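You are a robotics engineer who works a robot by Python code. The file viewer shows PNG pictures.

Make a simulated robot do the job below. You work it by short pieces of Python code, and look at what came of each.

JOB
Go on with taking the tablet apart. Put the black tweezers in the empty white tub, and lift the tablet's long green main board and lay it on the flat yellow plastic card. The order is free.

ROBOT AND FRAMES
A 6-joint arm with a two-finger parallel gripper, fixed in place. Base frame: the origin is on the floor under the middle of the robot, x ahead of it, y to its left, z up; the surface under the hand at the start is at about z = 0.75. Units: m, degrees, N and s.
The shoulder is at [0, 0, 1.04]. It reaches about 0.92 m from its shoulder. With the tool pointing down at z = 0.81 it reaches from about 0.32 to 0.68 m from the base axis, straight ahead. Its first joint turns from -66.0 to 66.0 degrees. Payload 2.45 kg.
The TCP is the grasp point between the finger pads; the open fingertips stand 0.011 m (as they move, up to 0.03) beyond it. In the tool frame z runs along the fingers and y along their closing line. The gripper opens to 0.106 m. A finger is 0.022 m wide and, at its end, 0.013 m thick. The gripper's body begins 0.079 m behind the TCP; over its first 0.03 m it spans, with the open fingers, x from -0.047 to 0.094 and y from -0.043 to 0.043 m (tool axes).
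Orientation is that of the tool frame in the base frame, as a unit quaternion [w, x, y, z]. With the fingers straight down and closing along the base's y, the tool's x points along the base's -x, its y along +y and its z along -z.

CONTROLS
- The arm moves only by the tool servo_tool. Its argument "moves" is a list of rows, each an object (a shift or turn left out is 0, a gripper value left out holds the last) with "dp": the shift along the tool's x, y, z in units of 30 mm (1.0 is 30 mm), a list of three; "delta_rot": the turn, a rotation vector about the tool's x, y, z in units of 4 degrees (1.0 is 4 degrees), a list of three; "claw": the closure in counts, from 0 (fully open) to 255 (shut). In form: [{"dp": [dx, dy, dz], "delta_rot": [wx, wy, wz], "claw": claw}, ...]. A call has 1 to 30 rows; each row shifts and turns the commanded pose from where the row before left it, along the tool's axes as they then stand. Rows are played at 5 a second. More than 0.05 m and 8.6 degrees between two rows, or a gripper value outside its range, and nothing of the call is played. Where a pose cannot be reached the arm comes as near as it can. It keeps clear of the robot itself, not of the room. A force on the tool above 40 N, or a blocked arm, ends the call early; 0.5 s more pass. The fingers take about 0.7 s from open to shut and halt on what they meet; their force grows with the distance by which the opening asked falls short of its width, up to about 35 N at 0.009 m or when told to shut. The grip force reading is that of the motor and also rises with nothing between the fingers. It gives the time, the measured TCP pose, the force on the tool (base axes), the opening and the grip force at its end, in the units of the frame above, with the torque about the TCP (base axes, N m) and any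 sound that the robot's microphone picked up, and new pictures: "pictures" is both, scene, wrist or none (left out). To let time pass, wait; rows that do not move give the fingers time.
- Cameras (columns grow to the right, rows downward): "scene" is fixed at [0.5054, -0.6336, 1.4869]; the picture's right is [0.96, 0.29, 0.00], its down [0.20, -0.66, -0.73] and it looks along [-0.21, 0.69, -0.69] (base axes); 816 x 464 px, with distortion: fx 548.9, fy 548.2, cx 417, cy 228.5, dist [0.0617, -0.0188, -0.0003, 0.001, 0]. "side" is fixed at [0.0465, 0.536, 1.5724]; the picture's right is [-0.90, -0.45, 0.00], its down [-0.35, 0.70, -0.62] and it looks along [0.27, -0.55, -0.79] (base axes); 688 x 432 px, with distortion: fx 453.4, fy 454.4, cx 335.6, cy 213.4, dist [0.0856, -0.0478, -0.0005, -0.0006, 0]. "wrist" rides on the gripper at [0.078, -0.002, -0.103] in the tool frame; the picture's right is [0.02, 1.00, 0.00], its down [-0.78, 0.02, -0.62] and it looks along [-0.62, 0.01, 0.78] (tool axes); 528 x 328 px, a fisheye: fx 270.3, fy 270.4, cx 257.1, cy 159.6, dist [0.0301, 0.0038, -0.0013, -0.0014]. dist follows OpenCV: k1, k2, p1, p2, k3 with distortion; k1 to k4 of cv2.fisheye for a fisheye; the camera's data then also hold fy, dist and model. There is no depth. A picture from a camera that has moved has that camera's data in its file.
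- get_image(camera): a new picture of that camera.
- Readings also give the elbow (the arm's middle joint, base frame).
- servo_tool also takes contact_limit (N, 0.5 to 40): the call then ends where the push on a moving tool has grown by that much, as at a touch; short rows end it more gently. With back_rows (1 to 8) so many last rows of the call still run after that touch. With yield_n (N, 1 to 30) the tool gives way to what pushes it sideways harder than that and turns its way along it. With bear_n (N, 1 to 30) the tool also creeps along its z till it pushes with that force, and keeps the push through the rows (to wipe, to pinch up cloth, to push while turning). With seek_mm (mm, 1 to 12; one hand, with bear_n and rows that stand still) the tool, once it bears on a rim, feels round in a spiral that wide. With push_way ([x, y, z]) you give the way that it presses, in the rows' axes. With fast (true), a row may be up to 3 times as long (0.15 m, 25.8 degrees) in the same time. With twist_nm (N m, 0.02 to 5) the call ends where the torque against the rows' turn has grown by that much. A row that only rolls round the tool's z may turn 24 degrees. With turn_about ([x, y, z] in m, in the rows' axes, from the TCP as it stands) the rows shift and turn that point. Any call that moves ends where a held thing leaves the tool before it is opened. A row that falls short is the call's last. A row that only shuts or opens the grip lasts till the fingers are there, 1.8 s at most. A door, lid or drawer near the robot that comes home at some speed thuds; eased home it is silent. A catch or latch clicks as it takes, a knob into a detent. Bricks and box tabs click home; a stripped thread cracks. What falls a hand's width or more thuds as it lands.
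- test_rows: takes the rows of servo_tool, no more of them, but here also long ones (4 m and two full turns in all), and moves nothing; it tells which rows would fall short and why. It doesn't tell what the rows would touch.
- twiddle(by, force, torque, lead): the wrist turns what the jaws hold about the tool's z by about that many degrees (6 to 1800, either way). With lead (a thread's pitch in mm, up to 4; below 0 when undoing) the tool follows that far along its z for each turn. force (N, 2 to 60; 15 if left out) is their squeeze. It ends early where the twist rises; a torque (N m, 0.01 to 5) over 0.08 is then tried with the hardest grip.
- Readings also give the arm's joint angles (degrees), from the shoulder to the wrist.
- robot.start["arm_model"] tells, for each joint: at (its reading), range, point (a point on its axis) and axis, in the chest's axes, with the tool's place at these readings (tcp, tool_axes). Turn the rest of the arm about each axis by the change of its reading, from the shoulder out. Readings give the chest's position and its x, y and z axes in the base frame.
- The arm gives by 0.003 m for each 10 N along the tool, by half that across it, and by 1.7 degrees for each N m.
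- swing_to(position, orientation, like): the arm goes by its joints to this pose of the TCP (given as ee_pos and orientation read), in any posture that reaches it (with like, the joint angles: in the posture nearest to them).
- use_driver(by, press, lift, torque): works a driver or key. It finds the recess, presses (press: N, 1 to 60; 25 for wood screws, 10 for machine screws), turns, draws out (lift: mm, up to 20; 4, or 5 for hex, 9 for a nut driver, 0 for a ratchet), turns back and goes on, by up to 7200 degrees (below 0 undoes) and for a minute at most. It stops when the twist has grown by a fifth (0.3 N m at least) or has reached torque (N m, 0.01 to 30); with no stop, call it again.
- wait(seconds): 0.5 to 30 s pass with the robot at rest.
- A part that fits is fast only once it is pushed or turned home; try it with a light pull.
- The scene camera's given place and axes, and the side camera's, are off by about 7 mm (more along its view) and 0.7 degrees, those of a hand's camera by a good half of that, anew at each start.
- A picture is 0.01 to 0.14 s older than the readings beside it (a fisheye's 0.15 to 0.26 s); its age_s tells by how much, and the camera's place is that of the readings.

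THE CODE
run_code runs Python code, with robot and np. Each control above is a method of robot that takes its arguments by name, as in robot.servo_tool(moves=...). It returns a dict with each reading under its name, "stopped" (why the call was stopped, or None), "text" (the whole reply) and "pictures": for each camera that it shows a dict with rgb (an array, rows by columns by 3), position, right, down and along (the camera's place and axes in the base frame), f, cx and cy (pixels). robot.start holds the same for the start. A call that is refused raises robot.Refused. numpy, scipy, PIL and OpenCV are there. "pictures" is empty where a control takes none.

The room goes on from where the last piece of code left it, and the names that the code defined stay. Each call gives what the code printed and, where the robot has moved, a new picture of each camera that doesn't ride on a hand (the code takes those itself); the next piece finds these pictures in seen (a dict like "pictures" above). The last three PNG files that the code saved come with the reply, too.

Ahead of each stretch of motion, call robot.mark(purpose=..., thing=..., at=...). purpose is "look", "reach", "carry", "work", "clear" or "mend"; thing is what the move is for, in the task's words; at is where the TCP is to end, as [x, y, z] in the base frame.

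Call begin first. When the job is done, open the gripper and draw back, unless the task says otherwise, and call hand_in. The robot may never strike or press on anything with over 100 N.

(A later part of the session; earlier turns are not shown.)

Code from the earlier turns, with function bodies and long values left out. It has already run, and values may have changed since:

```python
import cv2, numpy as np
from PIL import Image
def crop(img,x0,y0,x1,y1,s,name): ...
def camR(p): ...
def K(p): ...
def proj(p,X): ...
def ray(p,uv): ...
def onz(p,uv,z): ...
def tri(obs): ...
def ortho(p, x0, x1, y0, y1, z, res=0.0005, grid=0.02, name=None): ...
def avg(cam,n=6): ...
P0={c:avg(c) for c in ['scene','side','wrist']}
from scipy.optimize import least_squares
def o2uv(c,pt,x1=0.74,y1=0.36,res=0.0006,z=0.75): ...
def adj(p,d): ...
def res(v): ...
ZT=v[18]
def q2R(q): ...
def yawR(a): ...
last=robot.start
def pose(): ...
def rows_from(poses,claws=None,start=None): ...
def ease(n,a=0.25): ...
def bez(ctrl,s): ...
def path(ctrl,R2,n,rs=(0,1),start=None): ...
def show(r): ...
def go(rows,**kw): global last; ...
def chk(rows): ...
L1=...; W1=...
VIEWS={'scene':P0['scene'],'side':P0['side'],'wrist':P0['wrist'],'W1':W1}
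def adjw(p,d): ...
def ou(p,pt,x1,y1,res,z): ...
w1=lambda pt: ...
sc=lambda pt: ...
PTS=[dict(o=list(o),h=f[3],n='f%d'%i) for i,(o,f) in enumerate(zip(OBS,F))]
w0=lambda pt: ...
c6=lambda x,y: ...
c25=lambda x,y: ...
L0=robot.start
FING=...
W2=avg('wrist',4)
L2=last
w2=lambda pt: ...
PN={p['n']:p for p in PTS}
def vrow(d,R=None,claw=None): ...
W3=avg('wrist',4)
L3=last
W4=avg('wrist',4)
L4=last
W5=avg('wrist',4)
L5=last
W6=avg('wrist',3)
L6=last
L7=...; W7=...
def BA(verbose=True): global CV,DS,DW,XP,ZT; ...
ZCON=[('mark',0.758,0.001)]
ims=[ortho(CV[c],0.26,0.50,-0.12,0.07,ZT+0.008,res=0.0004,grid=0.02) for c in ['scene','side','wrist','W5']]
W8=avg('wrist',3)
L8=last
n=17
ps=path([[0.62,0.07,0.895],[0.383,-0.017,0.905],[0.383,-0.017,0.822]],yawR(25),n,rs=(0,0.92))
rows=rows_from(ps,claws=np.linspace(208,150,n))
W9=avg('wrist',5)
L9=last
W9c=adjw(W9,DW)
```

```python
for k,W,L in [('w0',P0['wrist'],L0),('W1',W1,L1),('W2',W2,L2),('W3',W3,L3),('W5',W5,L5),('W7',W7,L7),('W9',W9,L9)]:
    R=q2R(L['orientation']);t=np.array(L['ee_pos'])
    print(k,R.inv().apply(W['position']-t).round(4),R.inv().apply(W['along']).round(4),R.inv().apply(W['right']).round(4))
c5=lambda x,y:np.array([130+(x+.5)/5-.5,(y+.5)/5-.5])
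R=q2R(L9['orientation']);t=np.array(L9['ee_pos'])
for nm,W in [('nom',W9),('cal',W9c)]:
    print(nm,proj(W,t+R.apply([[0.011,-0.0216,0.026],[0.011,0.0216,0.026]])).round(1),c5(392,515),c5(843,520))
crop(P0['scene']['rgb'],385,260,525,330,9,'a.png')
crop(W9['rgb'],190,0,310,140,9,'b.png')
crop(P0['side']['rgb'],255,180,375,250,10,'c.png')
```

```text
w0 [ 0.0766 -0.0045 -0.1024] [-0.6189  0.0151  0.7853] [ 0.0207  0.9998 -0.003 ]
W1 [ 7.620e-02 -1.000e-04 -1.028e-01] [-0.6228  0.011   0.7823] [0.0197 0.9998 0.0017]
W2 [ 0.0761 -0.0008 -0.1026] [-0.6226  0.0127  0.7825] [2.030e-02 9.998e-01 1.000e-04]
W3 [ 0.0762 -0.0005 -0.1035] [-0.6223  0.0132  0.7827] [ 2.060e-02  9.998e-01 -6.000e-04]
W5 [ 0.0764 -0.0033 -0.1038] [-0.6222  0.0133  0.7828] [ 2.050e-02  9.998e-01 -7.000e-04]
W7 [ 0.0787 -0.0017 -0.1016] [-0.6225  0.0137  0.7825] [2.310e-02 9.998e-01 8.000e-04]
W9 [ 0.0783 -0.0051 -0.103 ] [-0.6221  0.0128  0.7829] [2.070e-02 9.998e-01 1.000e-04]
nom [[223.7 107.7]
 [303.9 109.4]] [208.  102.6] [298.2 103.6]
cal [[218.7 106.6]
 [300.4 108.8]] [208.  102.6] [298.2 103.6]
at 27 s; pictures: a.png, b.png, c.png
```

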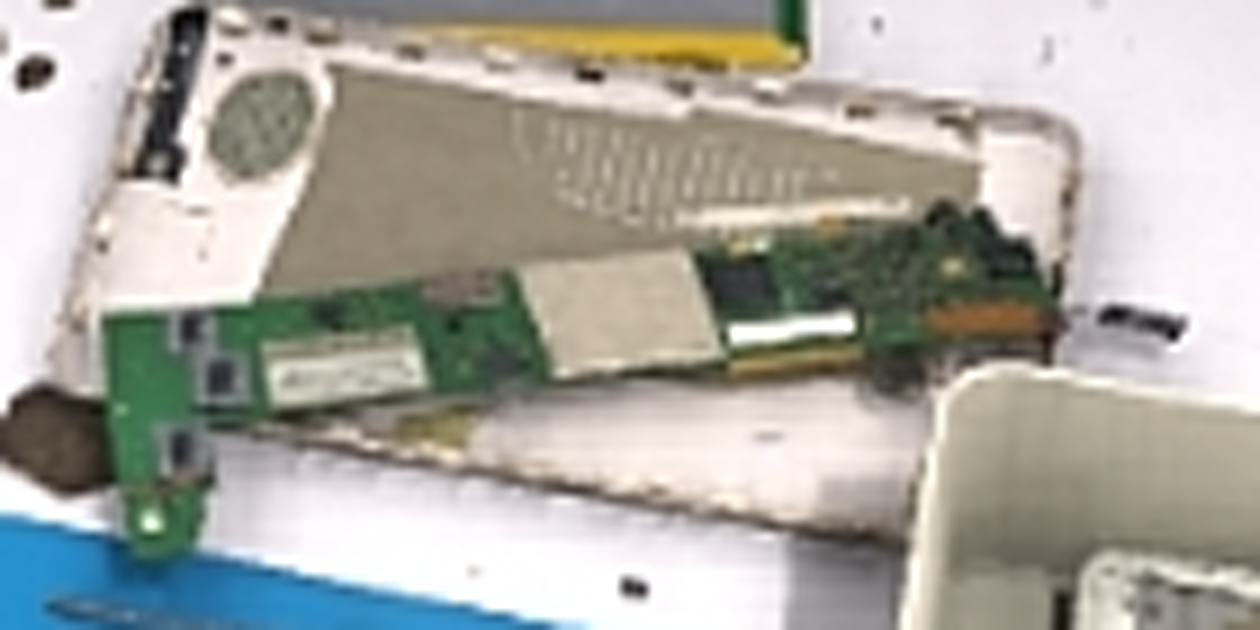

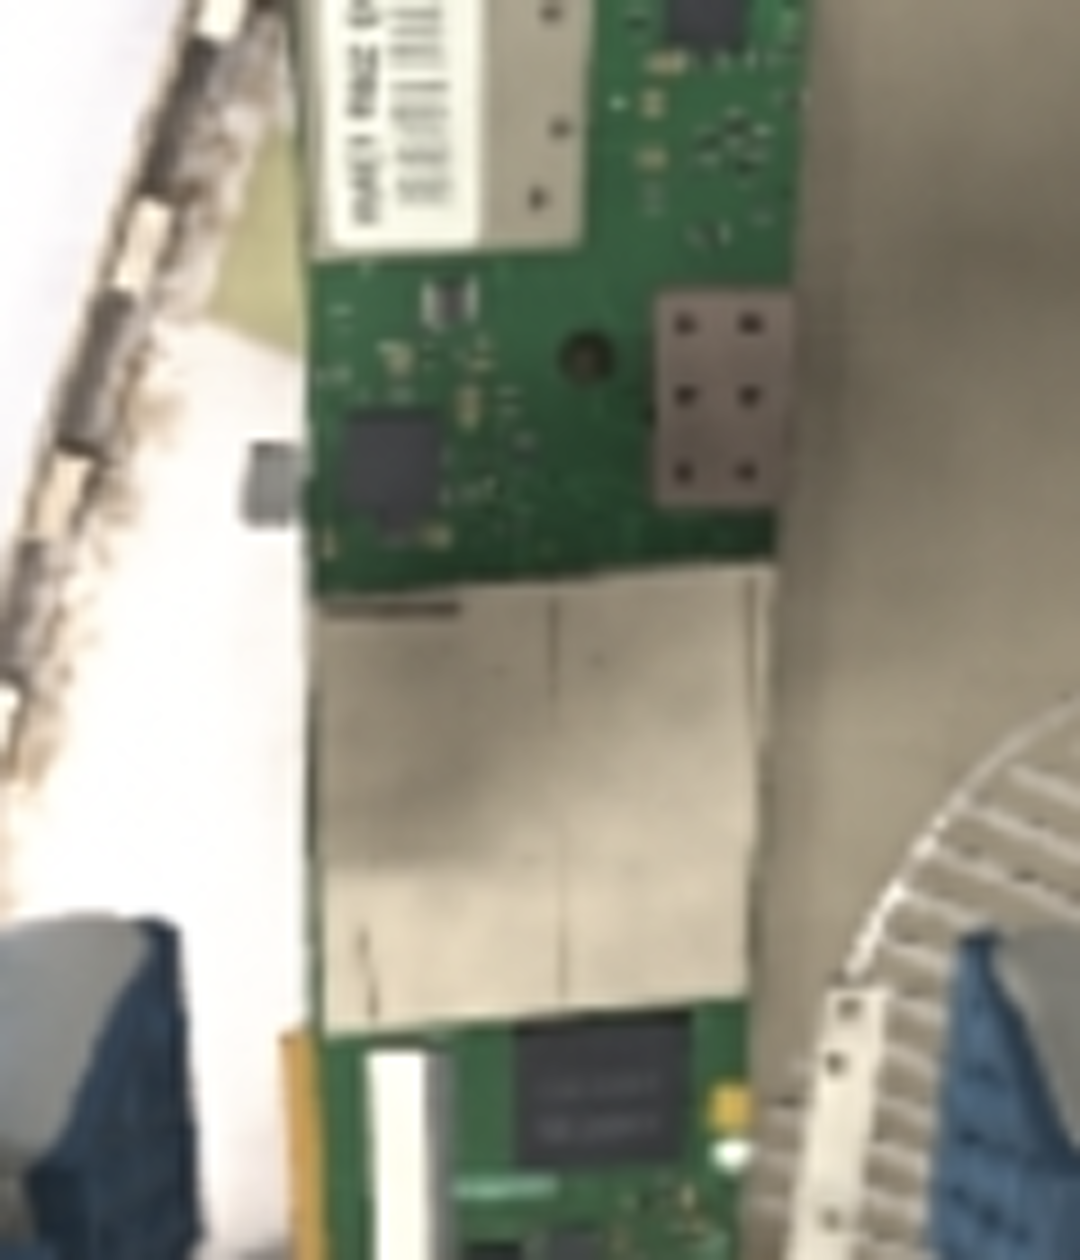

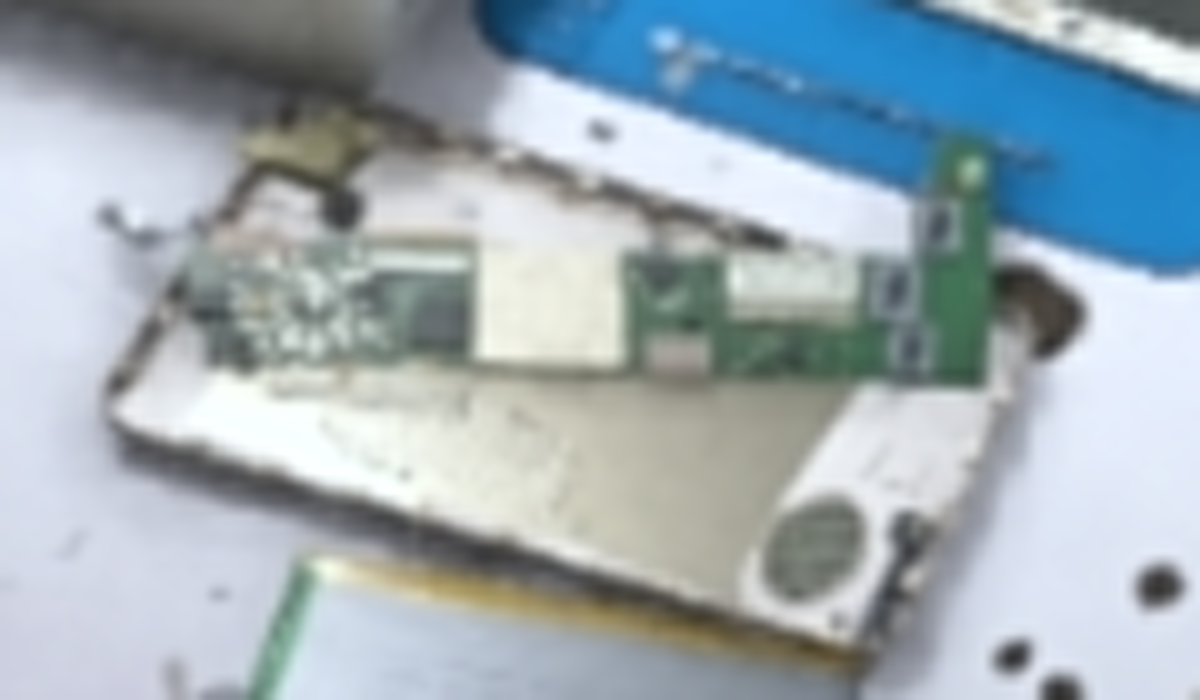

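```python
def tcp_cam(W,L):
    return (np.array(W['position'])-q2R(L['orientation']).apply([0.0775,-0.002,-0.103])).round(4)
for k,W,L in [('W2',W2,L2),('W3',W3,L3),('W4',W4,L4),('W6',W6,L6),('W7',W7,L7),('W8',W8,L8),('W9',W9,L9)]: print(k,tcp_cam(W,L),L['ee_pos'])
w=np.diff(np.r_[0,ease(4)])
rows=[{'dp':[0,-0.002*a/0.03,0.026*a/0.03],'claw':c} for a,c in zip(w,[153,156,159,160])]
go(rows)
W10=avg('wrist',5);L10=last;print(tcp_cam(W10,L10))
crop(W10['rgb'],170,0,350,200,6,'c.png')
```

```text
W2 [ 0.3015 -0.222   0.8053] [0.3003, -0.2206, 0.8057]
W3 [ 0.3021 -0.226   0.788 ] [0.3006, -0.2247, 0.7875]
W4 [ 0.3008 -0.2245  0.7875] [0.3008, -0.2248, 0.7898]
W6 [0.6329 0.0728 0.8   ] [0.6318, 0.0731, 0.7998]
W7 [0.6324 0.0742 0.7816] [0.6325, 0.073, 0.783]
W8 [0.6325 0.0721 0.8633] [0.6321, 0.0733, 0.8635]
W9 [ 0.3822 -0.0172  0.8213] [0.3817, -0.0141, 0.8213]
t 28.4 pos [0.3832, -0.0189, 0.7945] yaw 25.1 zaxis [-0.004 -0.001 -1.   ] F [-0.3, -0.8, 0.1] T [0.05, -0.01, 0.02] gap 0.0403 gf 0.1 stop None
[ 0.3837 -0.0185  0.7943]
at 28 s; pictures: scene, side, c.png
```

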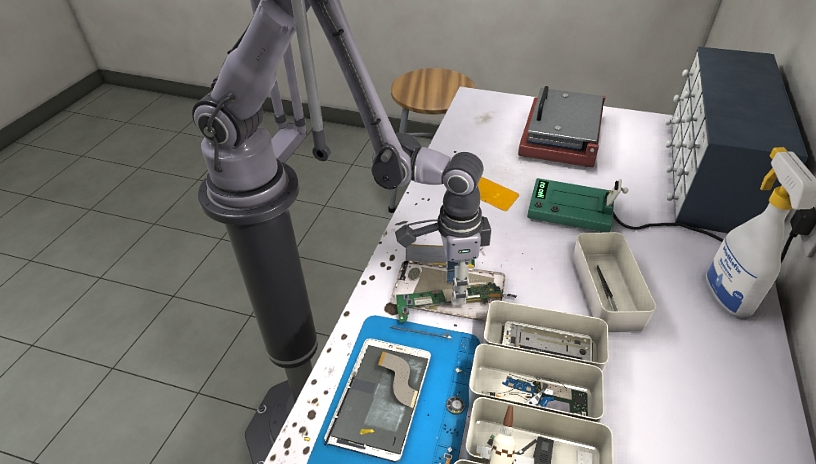

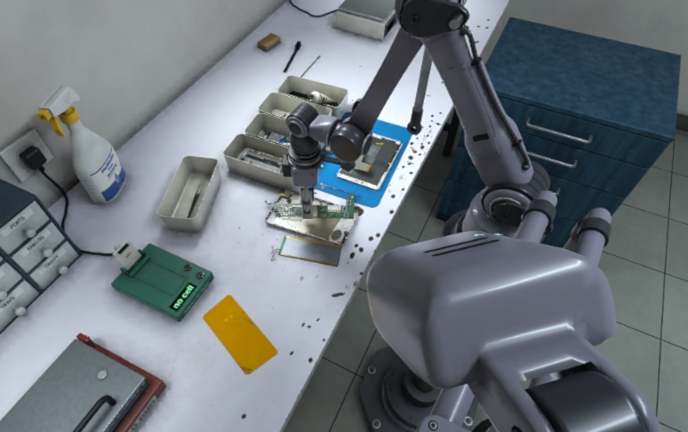

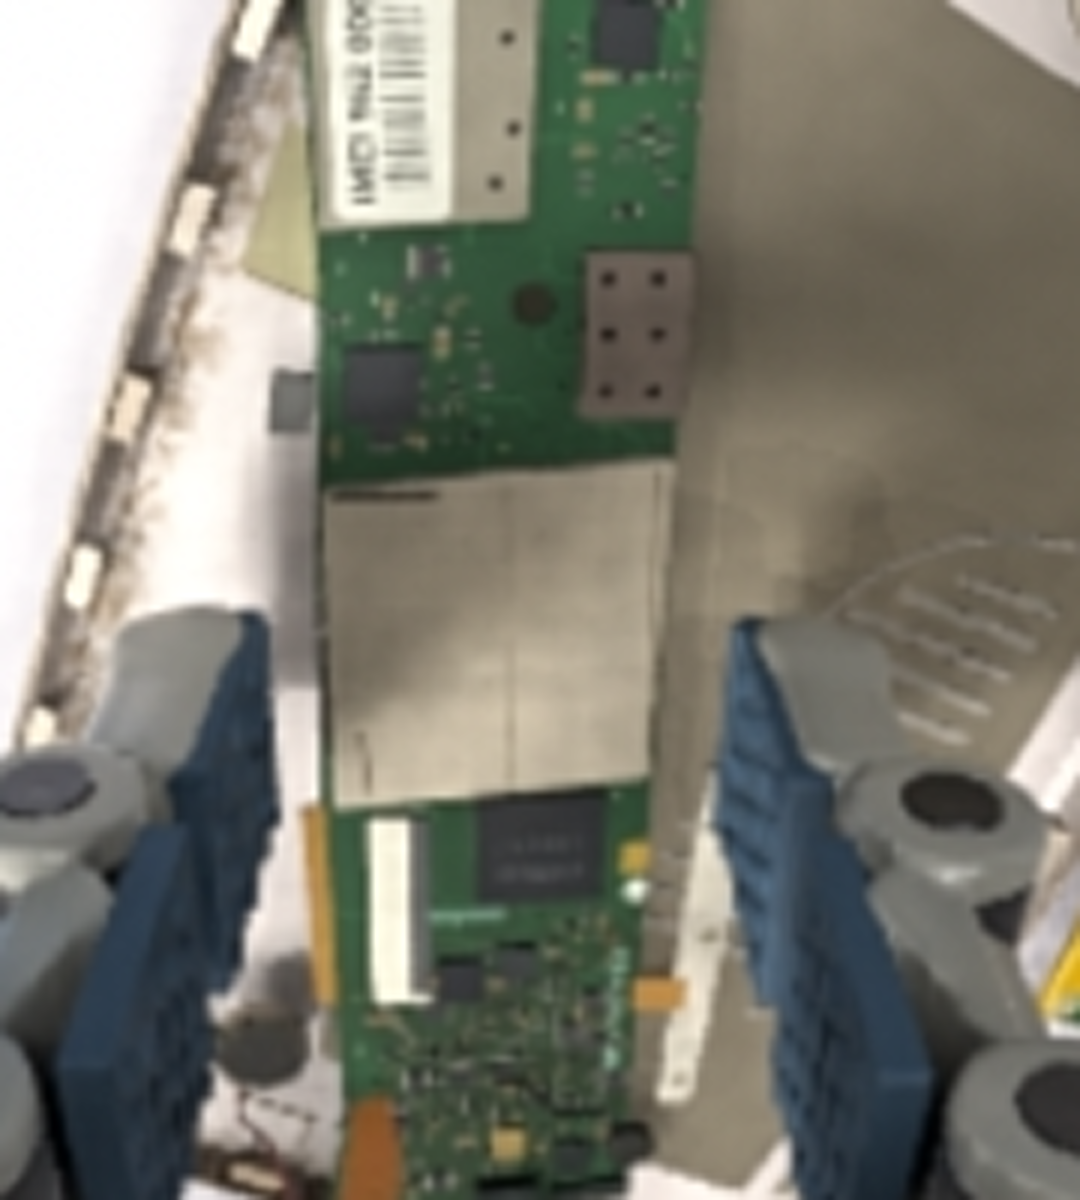

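```python
rows=[{'dp':[0,-0.0003/0.03,0.003/0.03]}]*2+[{'dp':[0,0,0.0012/0.03]}]*12+[{'dp':[0,0,-0.0015/0.03]}]
r=go(rows,contact_limit=2.0,back_rows=1);print([l for l in r['text'].split('\n') if 'touch' in l])
W11=avg('wrist',5);L11=last;print(tcp_cam(W11,L11))
crop(W11['rgb'],170,0,350,200,6,'c.png')
S11=avg('scene',4);crop(S11['rgb'],385,250,525,330,9,'a.png')
```

```text
t 31.6 pos [0.3847, -0.019, 0.7836] yaw 25.1 zaxis [-0.004 -0.001 -1.   ] F [-0.4, 0.6, -0.2] T [-0.03, -0.02, 0.01] gap 0.0403 gf 0.1 stop None
['a touch in row 11; it went on from row 15']
[ 0.3841 -0.0191  0.782 ]
at 32 s; pictures: scene, side, c.png, a.png
```

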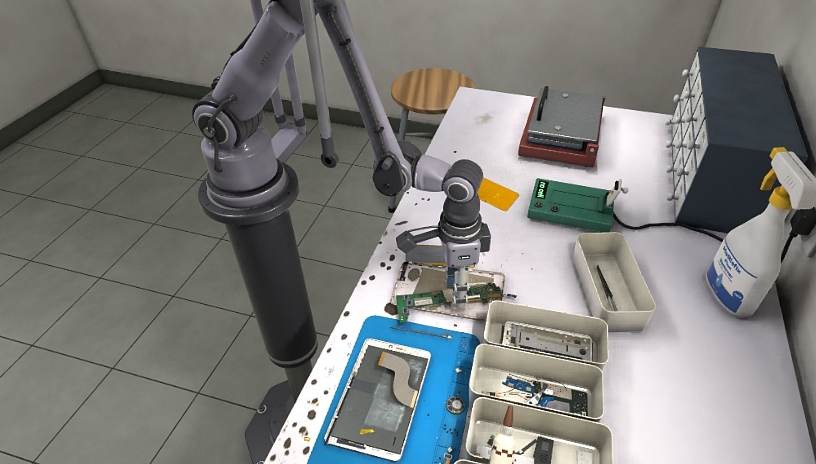

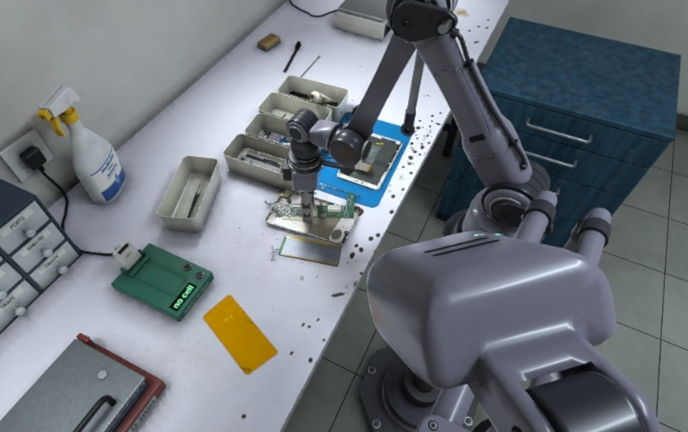

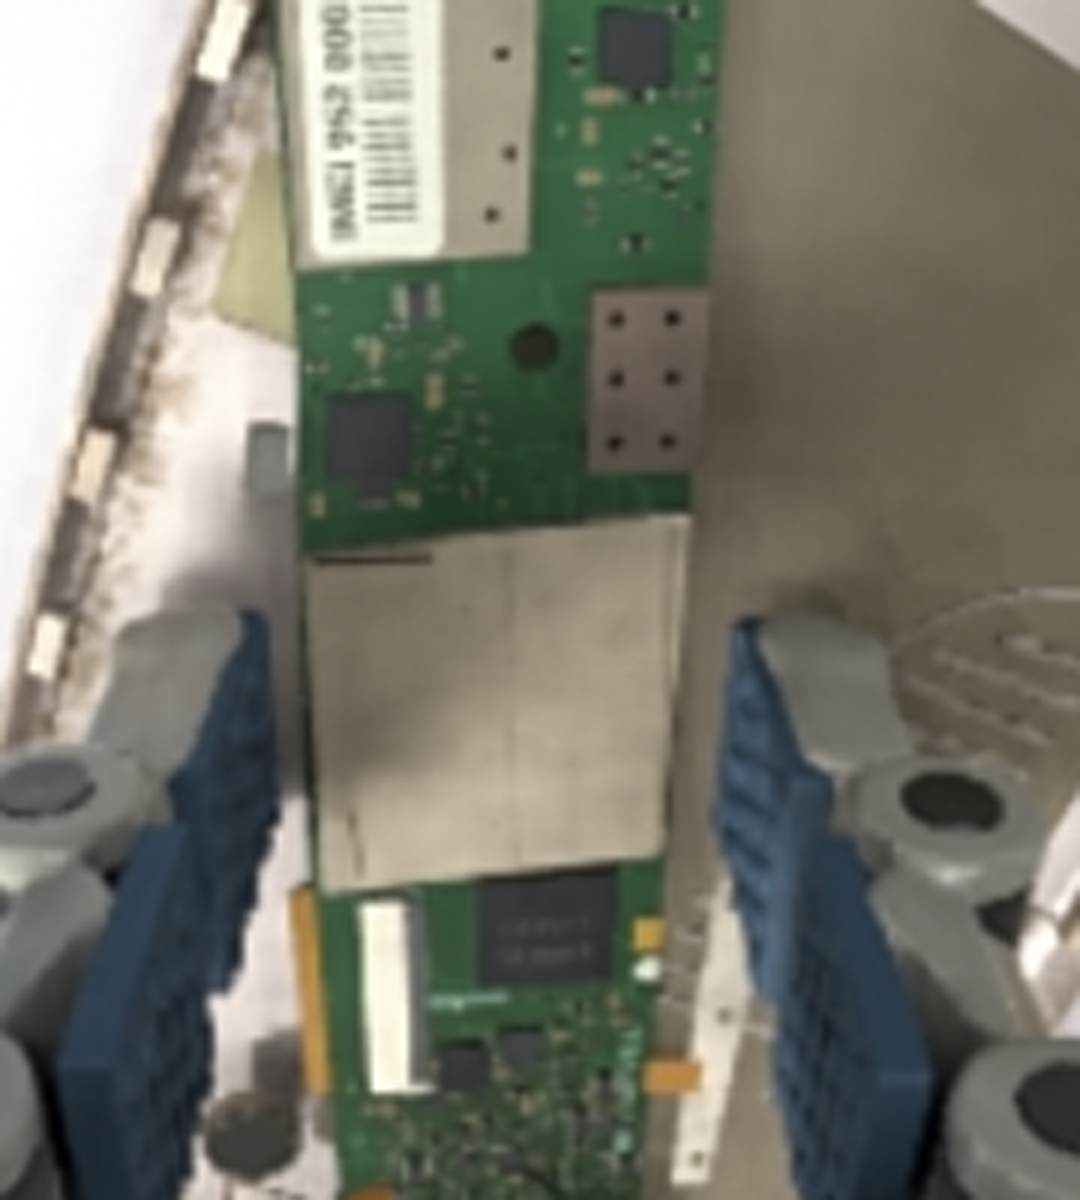

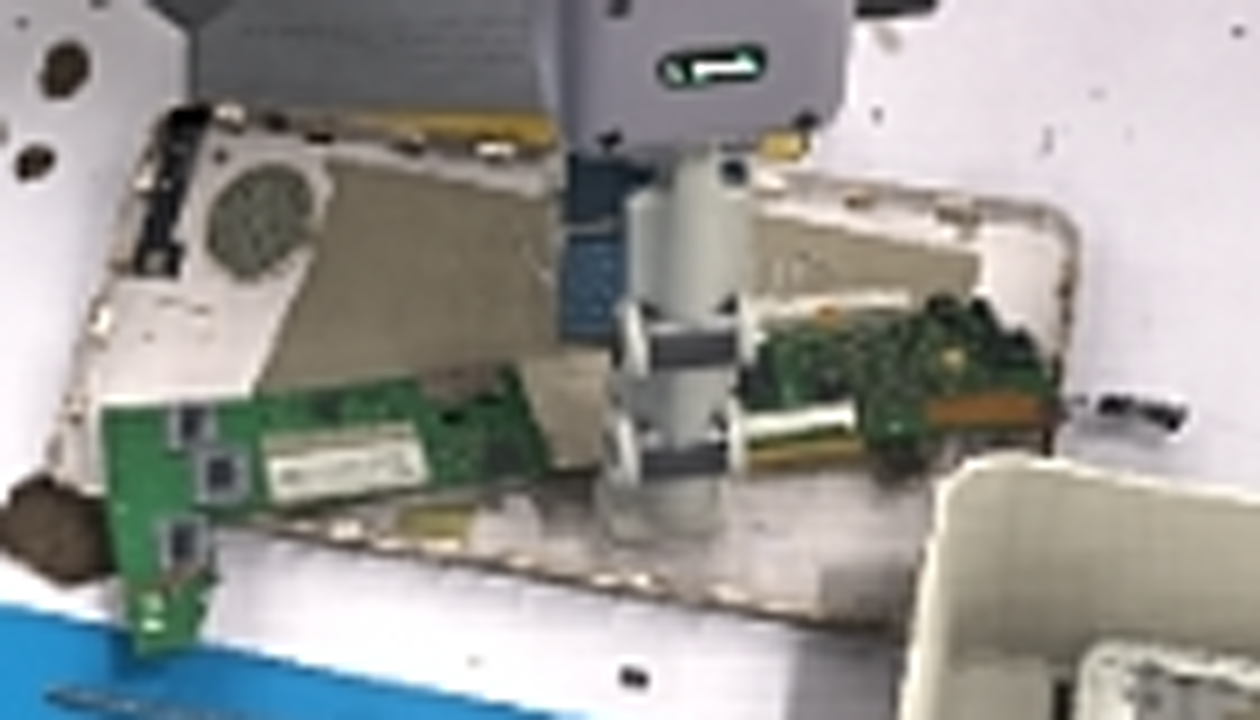

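```python
c9=lambda x,y:np.array([190+(x+.5)/9-.5,(y+.5)/9-.5])
A,B,Cc=[adjw(W,DW) for W in (W9,W10,W11)]
for nm,a,b,c in [('hole',(586,358),(533,303),(534,347)),('tape',(205,322),(244,268),(211,310)),('shieldL',(312,598),(326,488),(305,553)),('shieldR',(776,563),(676,460),(692,516)),('shieldFL',(326,1035),(335,808),(322,893)),('shieldFR',(748,1000),(648,779),(664,856)),('yel',(731,1106),(635,856),(648,934)),('can',(684,472),(604,391),(615,442)),('strip',(832,1218),(709,935),(724,1015)),('grey',(272,483),(292,400),(269,457))]:
    X,e=tri([(A,c9(*a)),(B,c6(*b)),(Cc,c6(*c))]);print(nm,X.round(4),[x.tolist() for x in e])
s9=lambda x,y:np.array([385+(x+.5)/9-.5,260+(y+.5)/9-.5]);d10=lambda x,y:np.array([255+(x+.5)/10-.5,180+(y+.5)/10-.5])
print('scene+side')
for nm,a,b in [('shield c',(620,313),(552,306)),('near corner',(103,315),(983,385)),('conn1',(190,330),(912,350)),('conn2',(220,377),(897,288)),('conn3',(181,448),(938,222)),('speaker',(262,124),(813,548)),('yellow',(951,264),(258,302)),('screw',(634,586),(601,129)),('vib',(895,372),(342,207)),('ant',(1140,322),(130,225)),('foil corner',(330,66),(742,572))]:
    X,e=tri([(CV['scene'],s9(*a)),(CV['side'],d10(*b))]);print(nm,X.round(4),[x.tolist() for x in e])
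print('scene+W9')
for nm,a,b in [('shL',(555,378),c9(312,598)),('shR',(516,268),c9(776,563)),('shFL',(724,357),c9(326,1035)),('shFR',(688,250),c9(748,1000)),('hole',(456,324),c9(586,358)),('yellow',(951,264),c5(612,843)),('screw',(634,586),c5(162,373)),('tape',(470,445),c9(205,322))]:
    X,e=tri([(CV['scene'],s9(*a)),(A,b)]);print(nm,X.round(4),[x.tolist() for x in e])
```

```text
hole [ 0.3485 -0.0336  0.7585] [[-0.7, 0.2], [-0.3, 0.0], [1.3, -0.2]]
tape [ 0.3558 -0.0573  0.7615] [[-0.1, -0.6], [-1.4, 0.5], [1.6, 0.2]]
shieldL [ 0.3685 -0.0433  0.7679] [[-0.2, -0.3], [-1.0, 0.5], [1.3, -0.2]]
shieldR [ 0.3565 -0.0145  0.7549] [[-0.8, 0.3], [0.1, 0.1], [0.9, -0.4]]
shieldFL [ 0.401  -0.0285  0.7627] [[-0.4, -0.4], [-0.5, 1.0], [0.9, -0.6]]
shieldFR [0.3886 0.001  0.7539] [[-0.6, -0.1], [0.4, 0.7], [0.3, -0.6]]
yel [0.3979 0.0047 0.7533] [[-0.6, -0.1], [0.3, 0.6], [0.4, -0.5]]
can [ 0.3533 -0.0237  0.756 ] [[-0.9, 0.3], [0.2, 0.0], [1.0, -0.4]]
strip [0.4039 0.0176 0.7529] [[-0.6, -0.1], [0.2, 0.6], [0.5, -0.6]]
grey [ 0.3621 -0.049   0.7686] [[-0.3, -0.3], [-0.8, 0.4], [1.3, -0.1]]
scene+side
shield c [ 0.3803 -0.0193  0.7593] [[-0.0, 0.0], [-0.0, -0.0]]
near corner [ 0.2839 -0.0471  0.7554] [[-0.0, 0.0], [-0.0, -0.0]]
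conn1 [ 0.3019 -0.0472  0.7575] [[0.0, -0.0], [0.0, 0.0]]
conn2 [ 0.312  -0.0593  0.7609] [[-0.1, 0.0], [-0.0, -0.0]]
conn3 [ 0.3112 -0.0795  0.7633] [[0.1, -0.0], [0.0, 0.0]]
speaker [0.2978 0.0108 0.7548] [[0.0, -0.0], [0.0, 0.0]]
yellow [0.4392 0.0114 0.7608] [[0.3, -0.1], [0.2, 0.0]]
screw [ 0.3986 -0.0765  0.7525] [[0.1, -0.0], [0.0, 0.0]]
vib [ 0.4352 -0.0202  0.7631] [[0.4, -0.1], [0.3, 0.1]]
ant [0.4766 0.0066 0.7624] [[0.1, -0.0], [0.1, 0.0]]
foil corner [0.3074 0.0264 0.7591] [[0.1, -0.0], [0.0, 0.0]]
scene+W9
shL [ 0.3721 -0.0419  0.7617] [[-0.8, 0.4], [0.4, 2.4]]
shR [ 0.3567 -0.0138  0.7573] [[-0.7, 0.4], [0.3, 2.2]]
shFL [ 0.4021 -0.0274  0.7625] [[-0.4, 0.3], [0.4, 1.3]]
shFR [0.388  0.0013 0.7569] [[-0.4, 0.4], [0.5, 1.4]]
hole [ 0.3495 -0.0325  0.759 ] [[-0.9, 0.3], [0.2, 2.7]]
yellow [0.4384 0.0106 0.7601] [[-0.3, 0.4], [0.6, 1.1]]
screw [ 0.3976 -0.0779  0.7528] [[-0.7, 0.3], [0.4, 1.9]]
tape [ 0.3594 -0.0565  0.7544] [[-0.9, 0.3], [0.2, 2.6]]
at 32 s; pictures: none, as the robot has not moved
```

```python
rows=[{'dp':[0,-0.0005/0.03,0.0014/0.03]},{'claw':168},{'claw':176},{'claw':184},{'claw':191},{'claw':191},{'claw':191}]
r=go(rows)
W12=avg('wrist',5);L12=last;print(tcp_cam(W12,L12))
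crop(W12['rgb'],170,0,350,200,6,'c.png')
S12=avg('scene',4);crop(S12['rgb'],385,250,525,330,9,'a.png')
```

```text
t 33.3 pos [0.3848, -0.0194, 0.7833] yaw 25.1 zaxis [-0.005  0.003 -1.   ] F [-0.7, -0.3, 3.4] T [0.03, 0.04, -0.01] gap 0.0332 gf 19.1 stop None
[ 0.3834 -0.0179  0.7819]
at 33 s; pictures: scene, side, c.png, a.png
```

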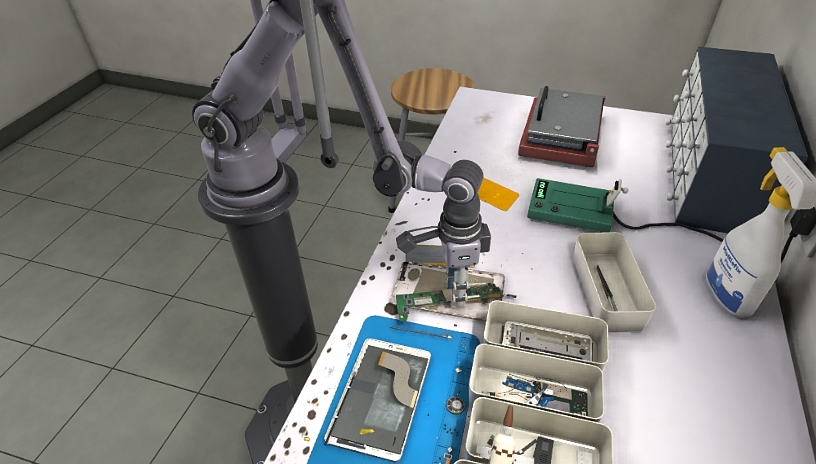

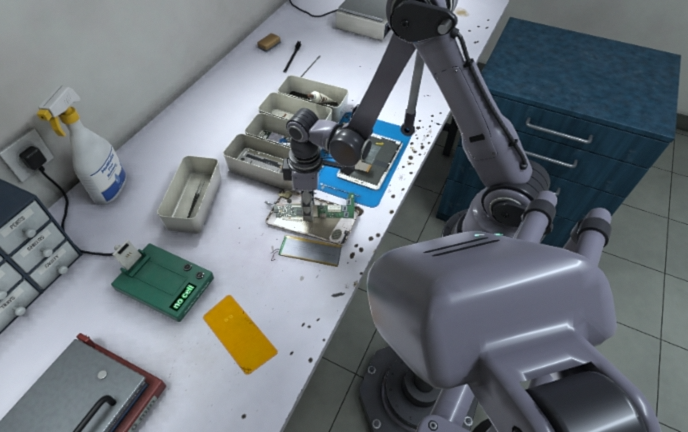

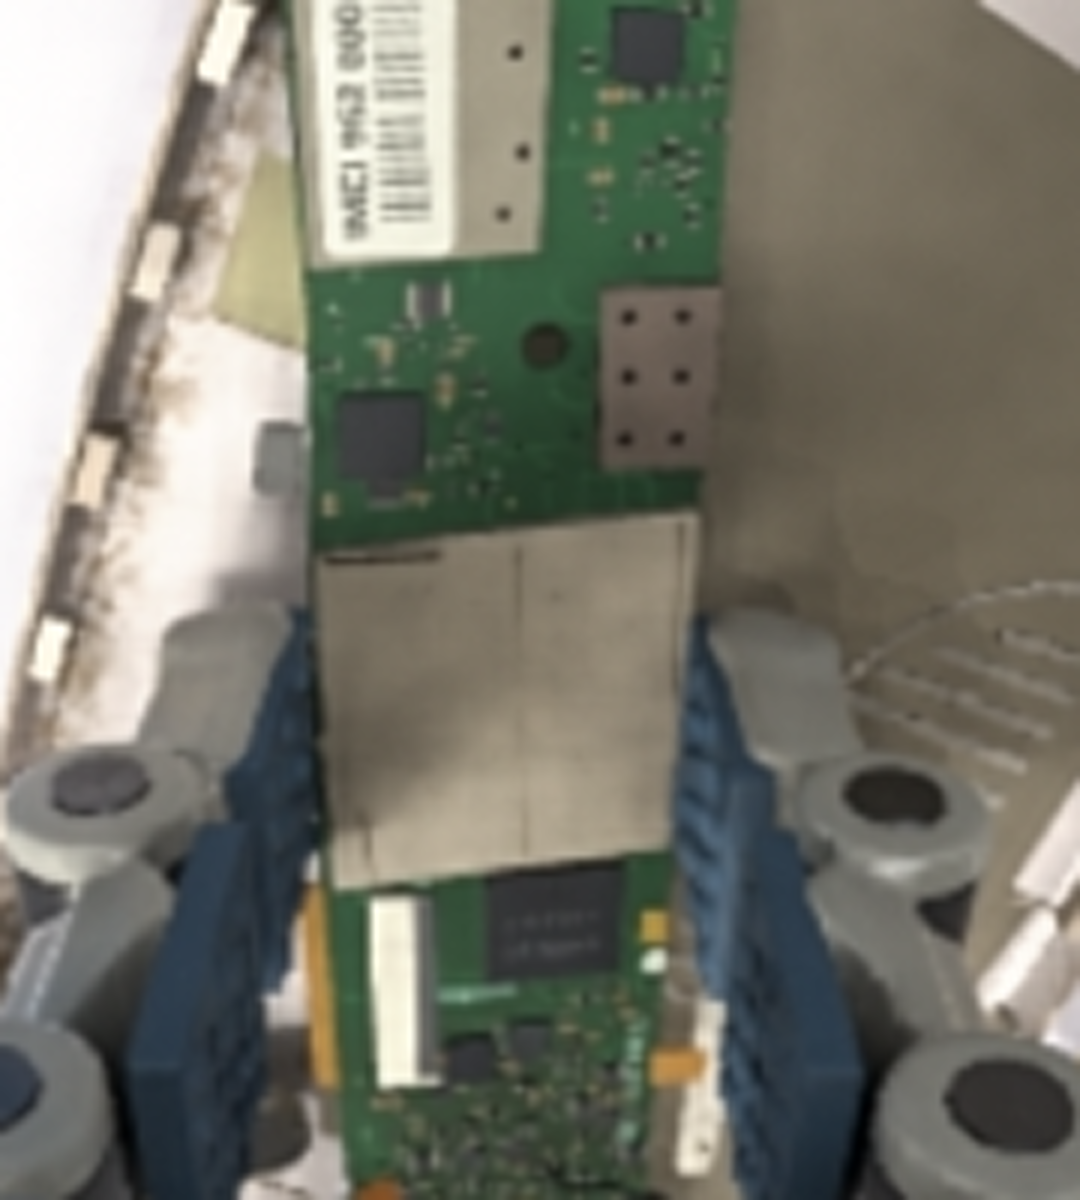

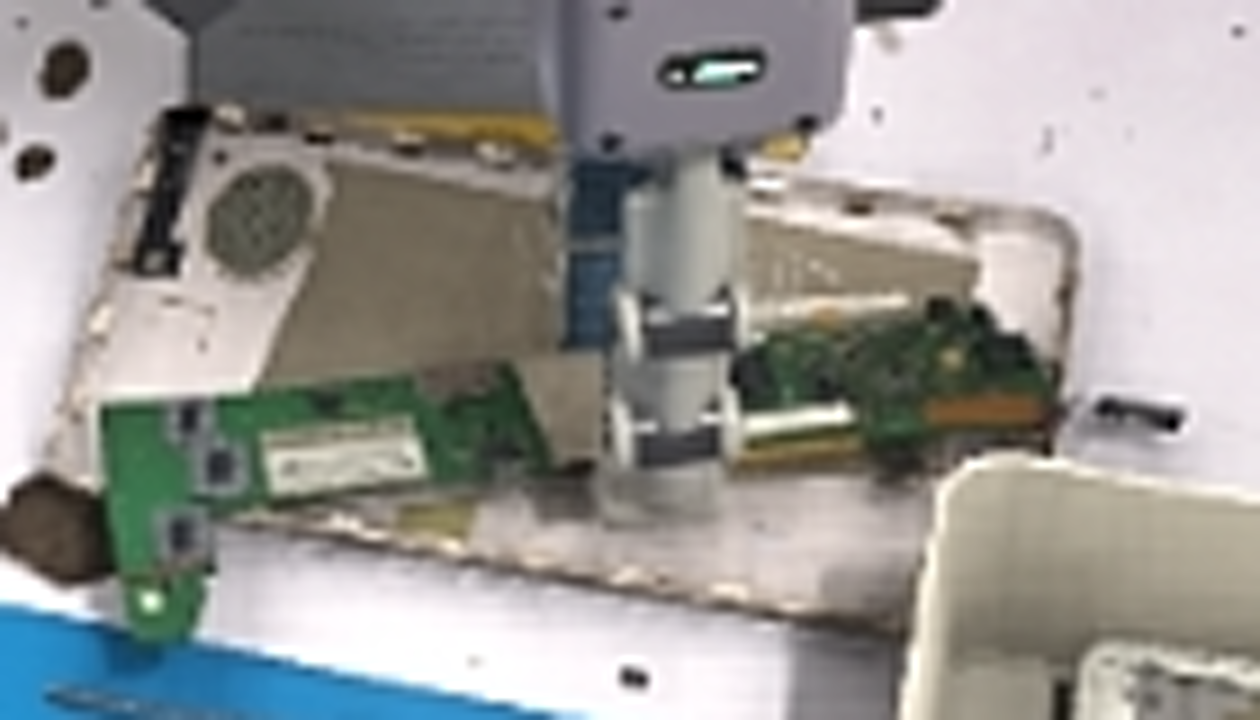

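```python
card=np.mean([XP['f%d'%i] for i in range(4)],0);print(card)
robot.mark(purpose='carry',thing='long green main board',at=[0.366,0.293,0.78])
rows=[vrow([0,0,d]) for d in (0.002,0.004,0.006,0.007,0.006)]
r=go(rows)
W13=avg('wrist',5);L13=last;print(tcp_cam(W13,L13))
crop(W13['rgb'],130,0,390,260,5,'c.png')
S13=avg('scene',4);crop(S13['rgb'],385,245,525,330,9,'a.png')
D13=avg('side',4);crop(D13['rgb'],255,170,375,250,10,'b.png')
```

```text
[0.35959463 0.29544612 0.75141529]
t 34.7 pos [0.3839, -0.0199, 0.8075] yaw 25.1 zaxis [-0.004  0.001 -1.   ] F [-0.3, -0.1, -0.3] T [-0.04, 0.01, 0.01] gap 0.0327 gf 18.7 stop None
[ 0.3847 -0.0195  0.8069]
at 35 s; pictures: scene, side, c.png, a.png, b.png
```

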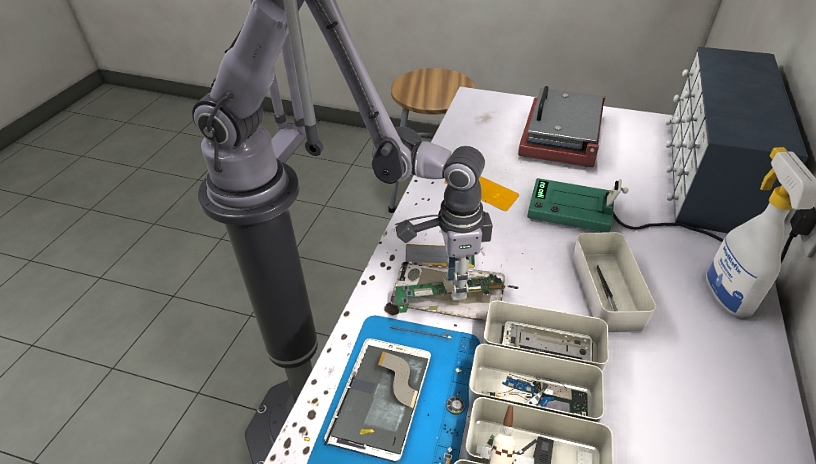

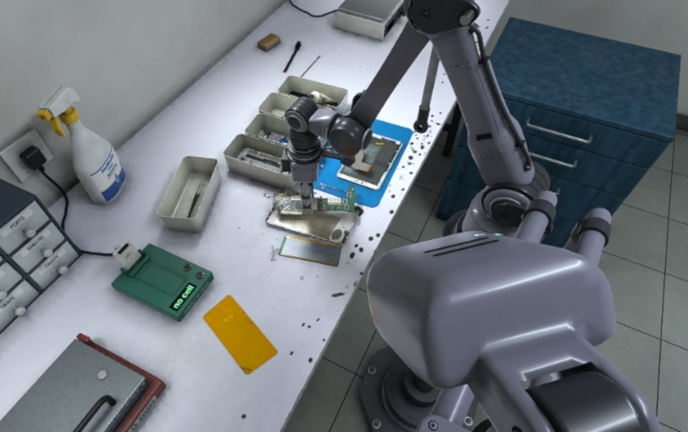

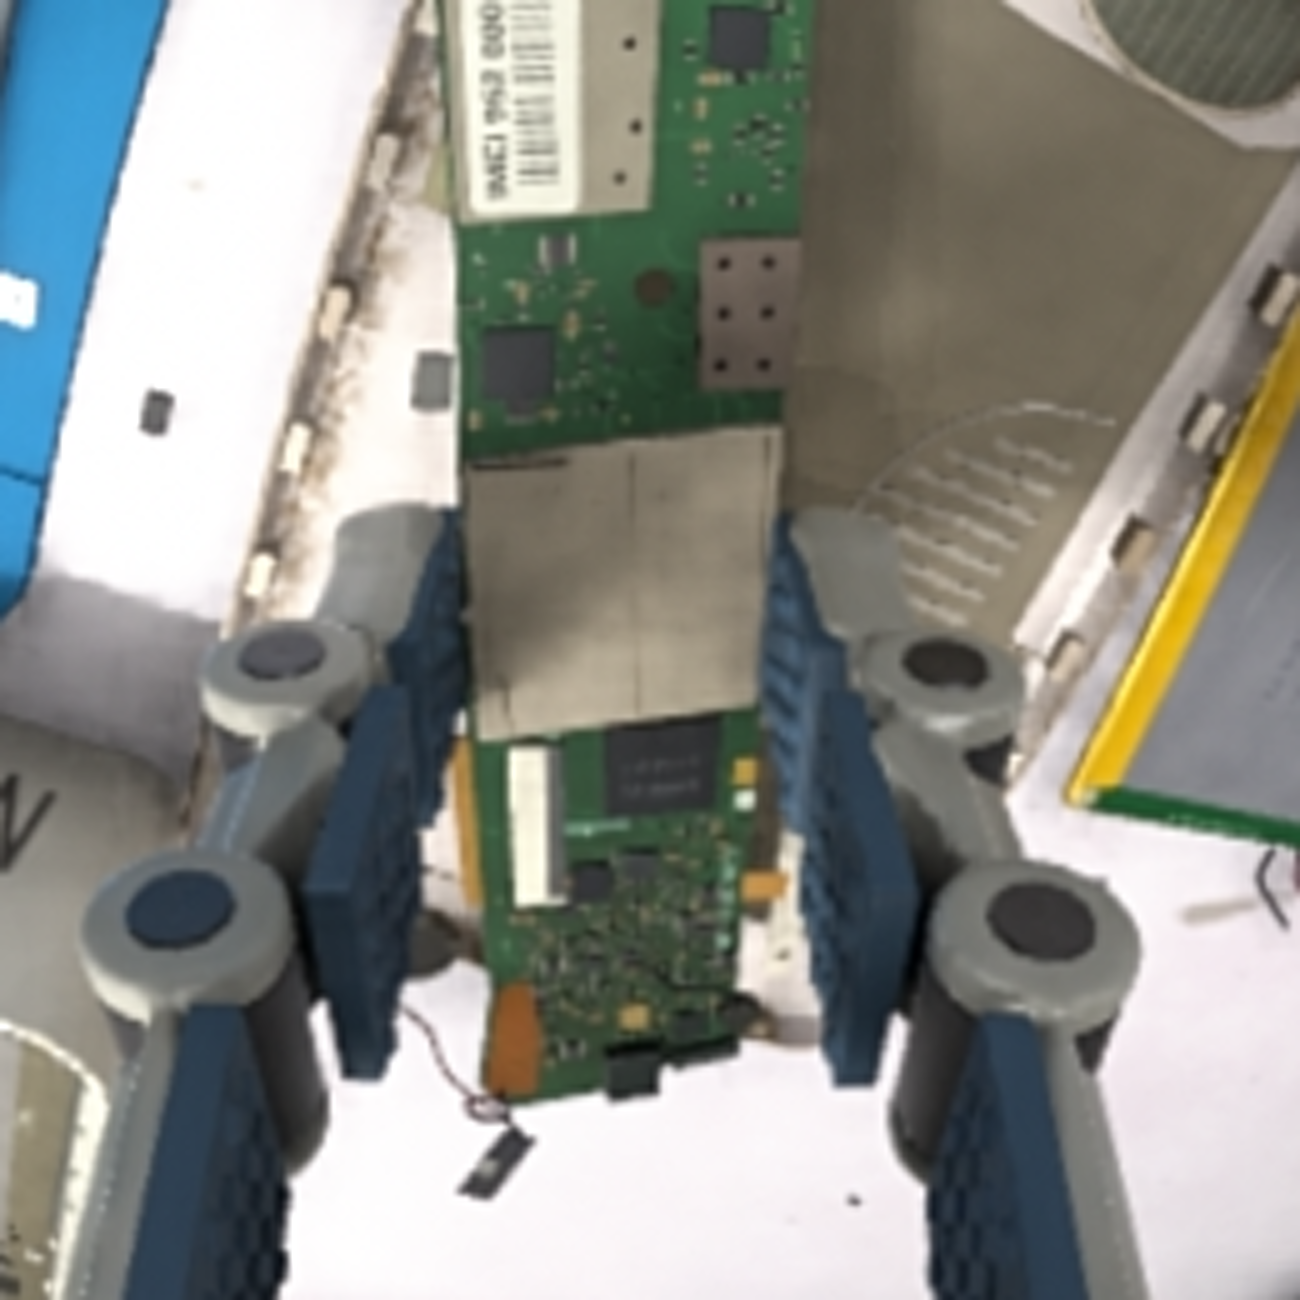

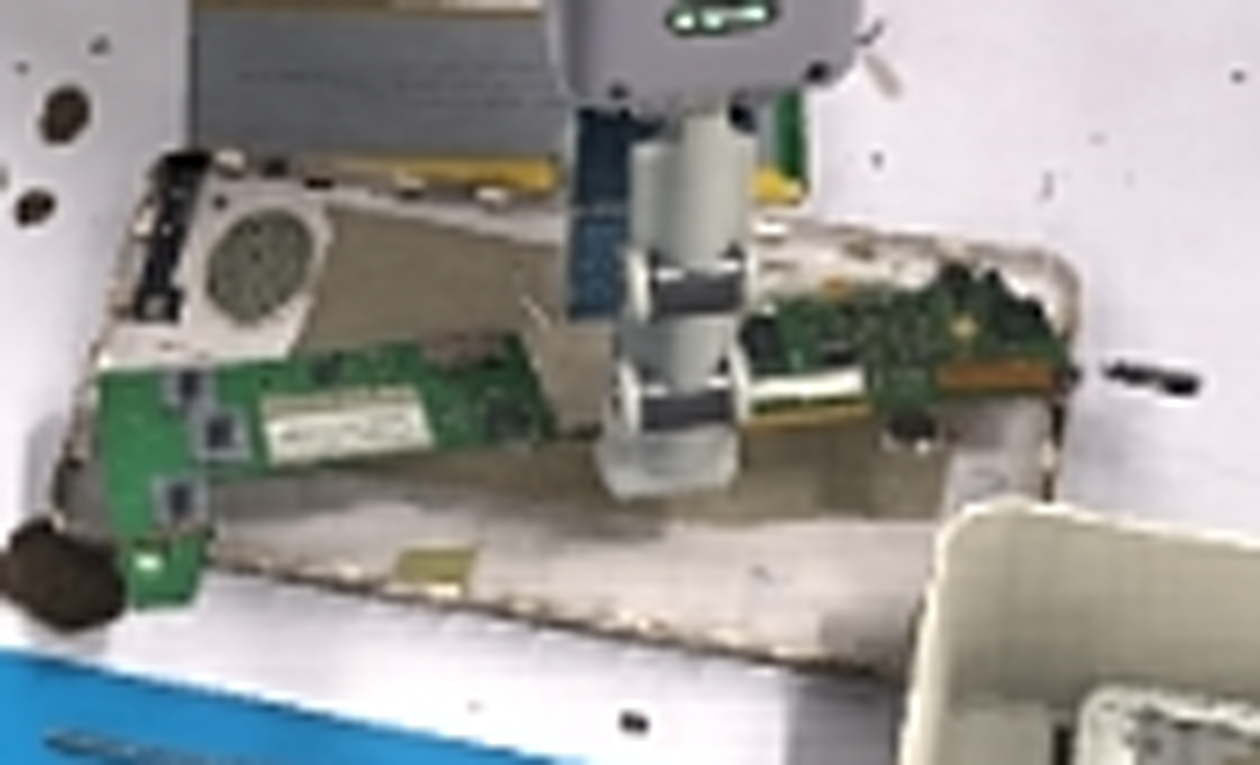

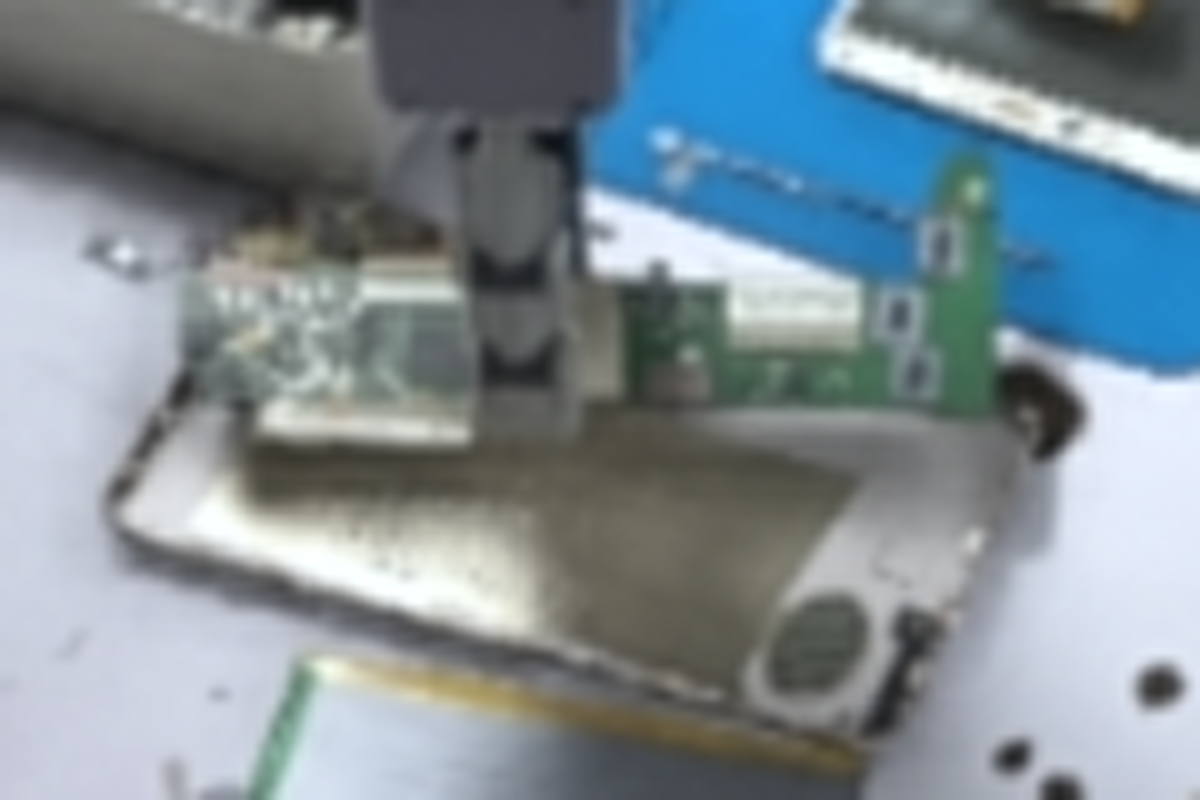

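```python
n=17
ps=path([[0.384,-0.018,0.86],[0.372,0.14,0.845],[0.367,0.295,0.875],[0.369,0.295,0.803]],yawR(-21),n,rs=(0.08,0.88))
print(np.array([q[0] for q in ps]).round(3))
rows=rows_from(ps);chk(rows)
r=go(rows)
W14=avg('wrist',5);L14=last;print(tcp_cam(W14,L14))
crop(W14['rgb'],100,0,420,280,4,'c.png')
S14=avg('scene',4);crop(S14['rgb'],420,130,560,240,9,'a.png')
D14=avg('side',4);crop(D14['rgb'],170,260,310,390,9,'b.png')
```

```text
[[ 0.384 -0.02   0.811]
 [ 0.384 -0.016  0.82 ]
 [ 0.383 -0.003  0.83 ]
 [ 0.381  0.018  0.838]
 [ 0.38   0.045  0.843]
 [ 0.378  0.072  0.847]
 [ 0.376  0.1    0.849]
 [ 0.375  0.127  0.851]
 [ 0.373  0.155  0.852]
 [ 0.372  0.182  0.851]
 [ 0.371  0.21   0.85 ]
 [ 0.37   0.237  0.847]
 [ 0.369  0.264  0.84 ]
 [ 0.369  0.284  0.829]
 [ 0.369  0.293  0.816]
 [ 0.369  0.295  0.806]
 [ 0.369  0.295  0.803]]
max step 0.027590517825680033 4.511533706715221
t 38.5 pos [0.3689, 0.2966, 0.8016] yaw -21.0 zaxis [ 0.001 -0.006 -1.   ] F [-0.2, 0.4, 0.2] T [0.02, -0.01, -0.01] gap 0.0327 gf 18.8 stop None
[0.3691 0.2965 0.8002]
at 39 s; pictures: scene, side, c.png, a.png, b.png
```

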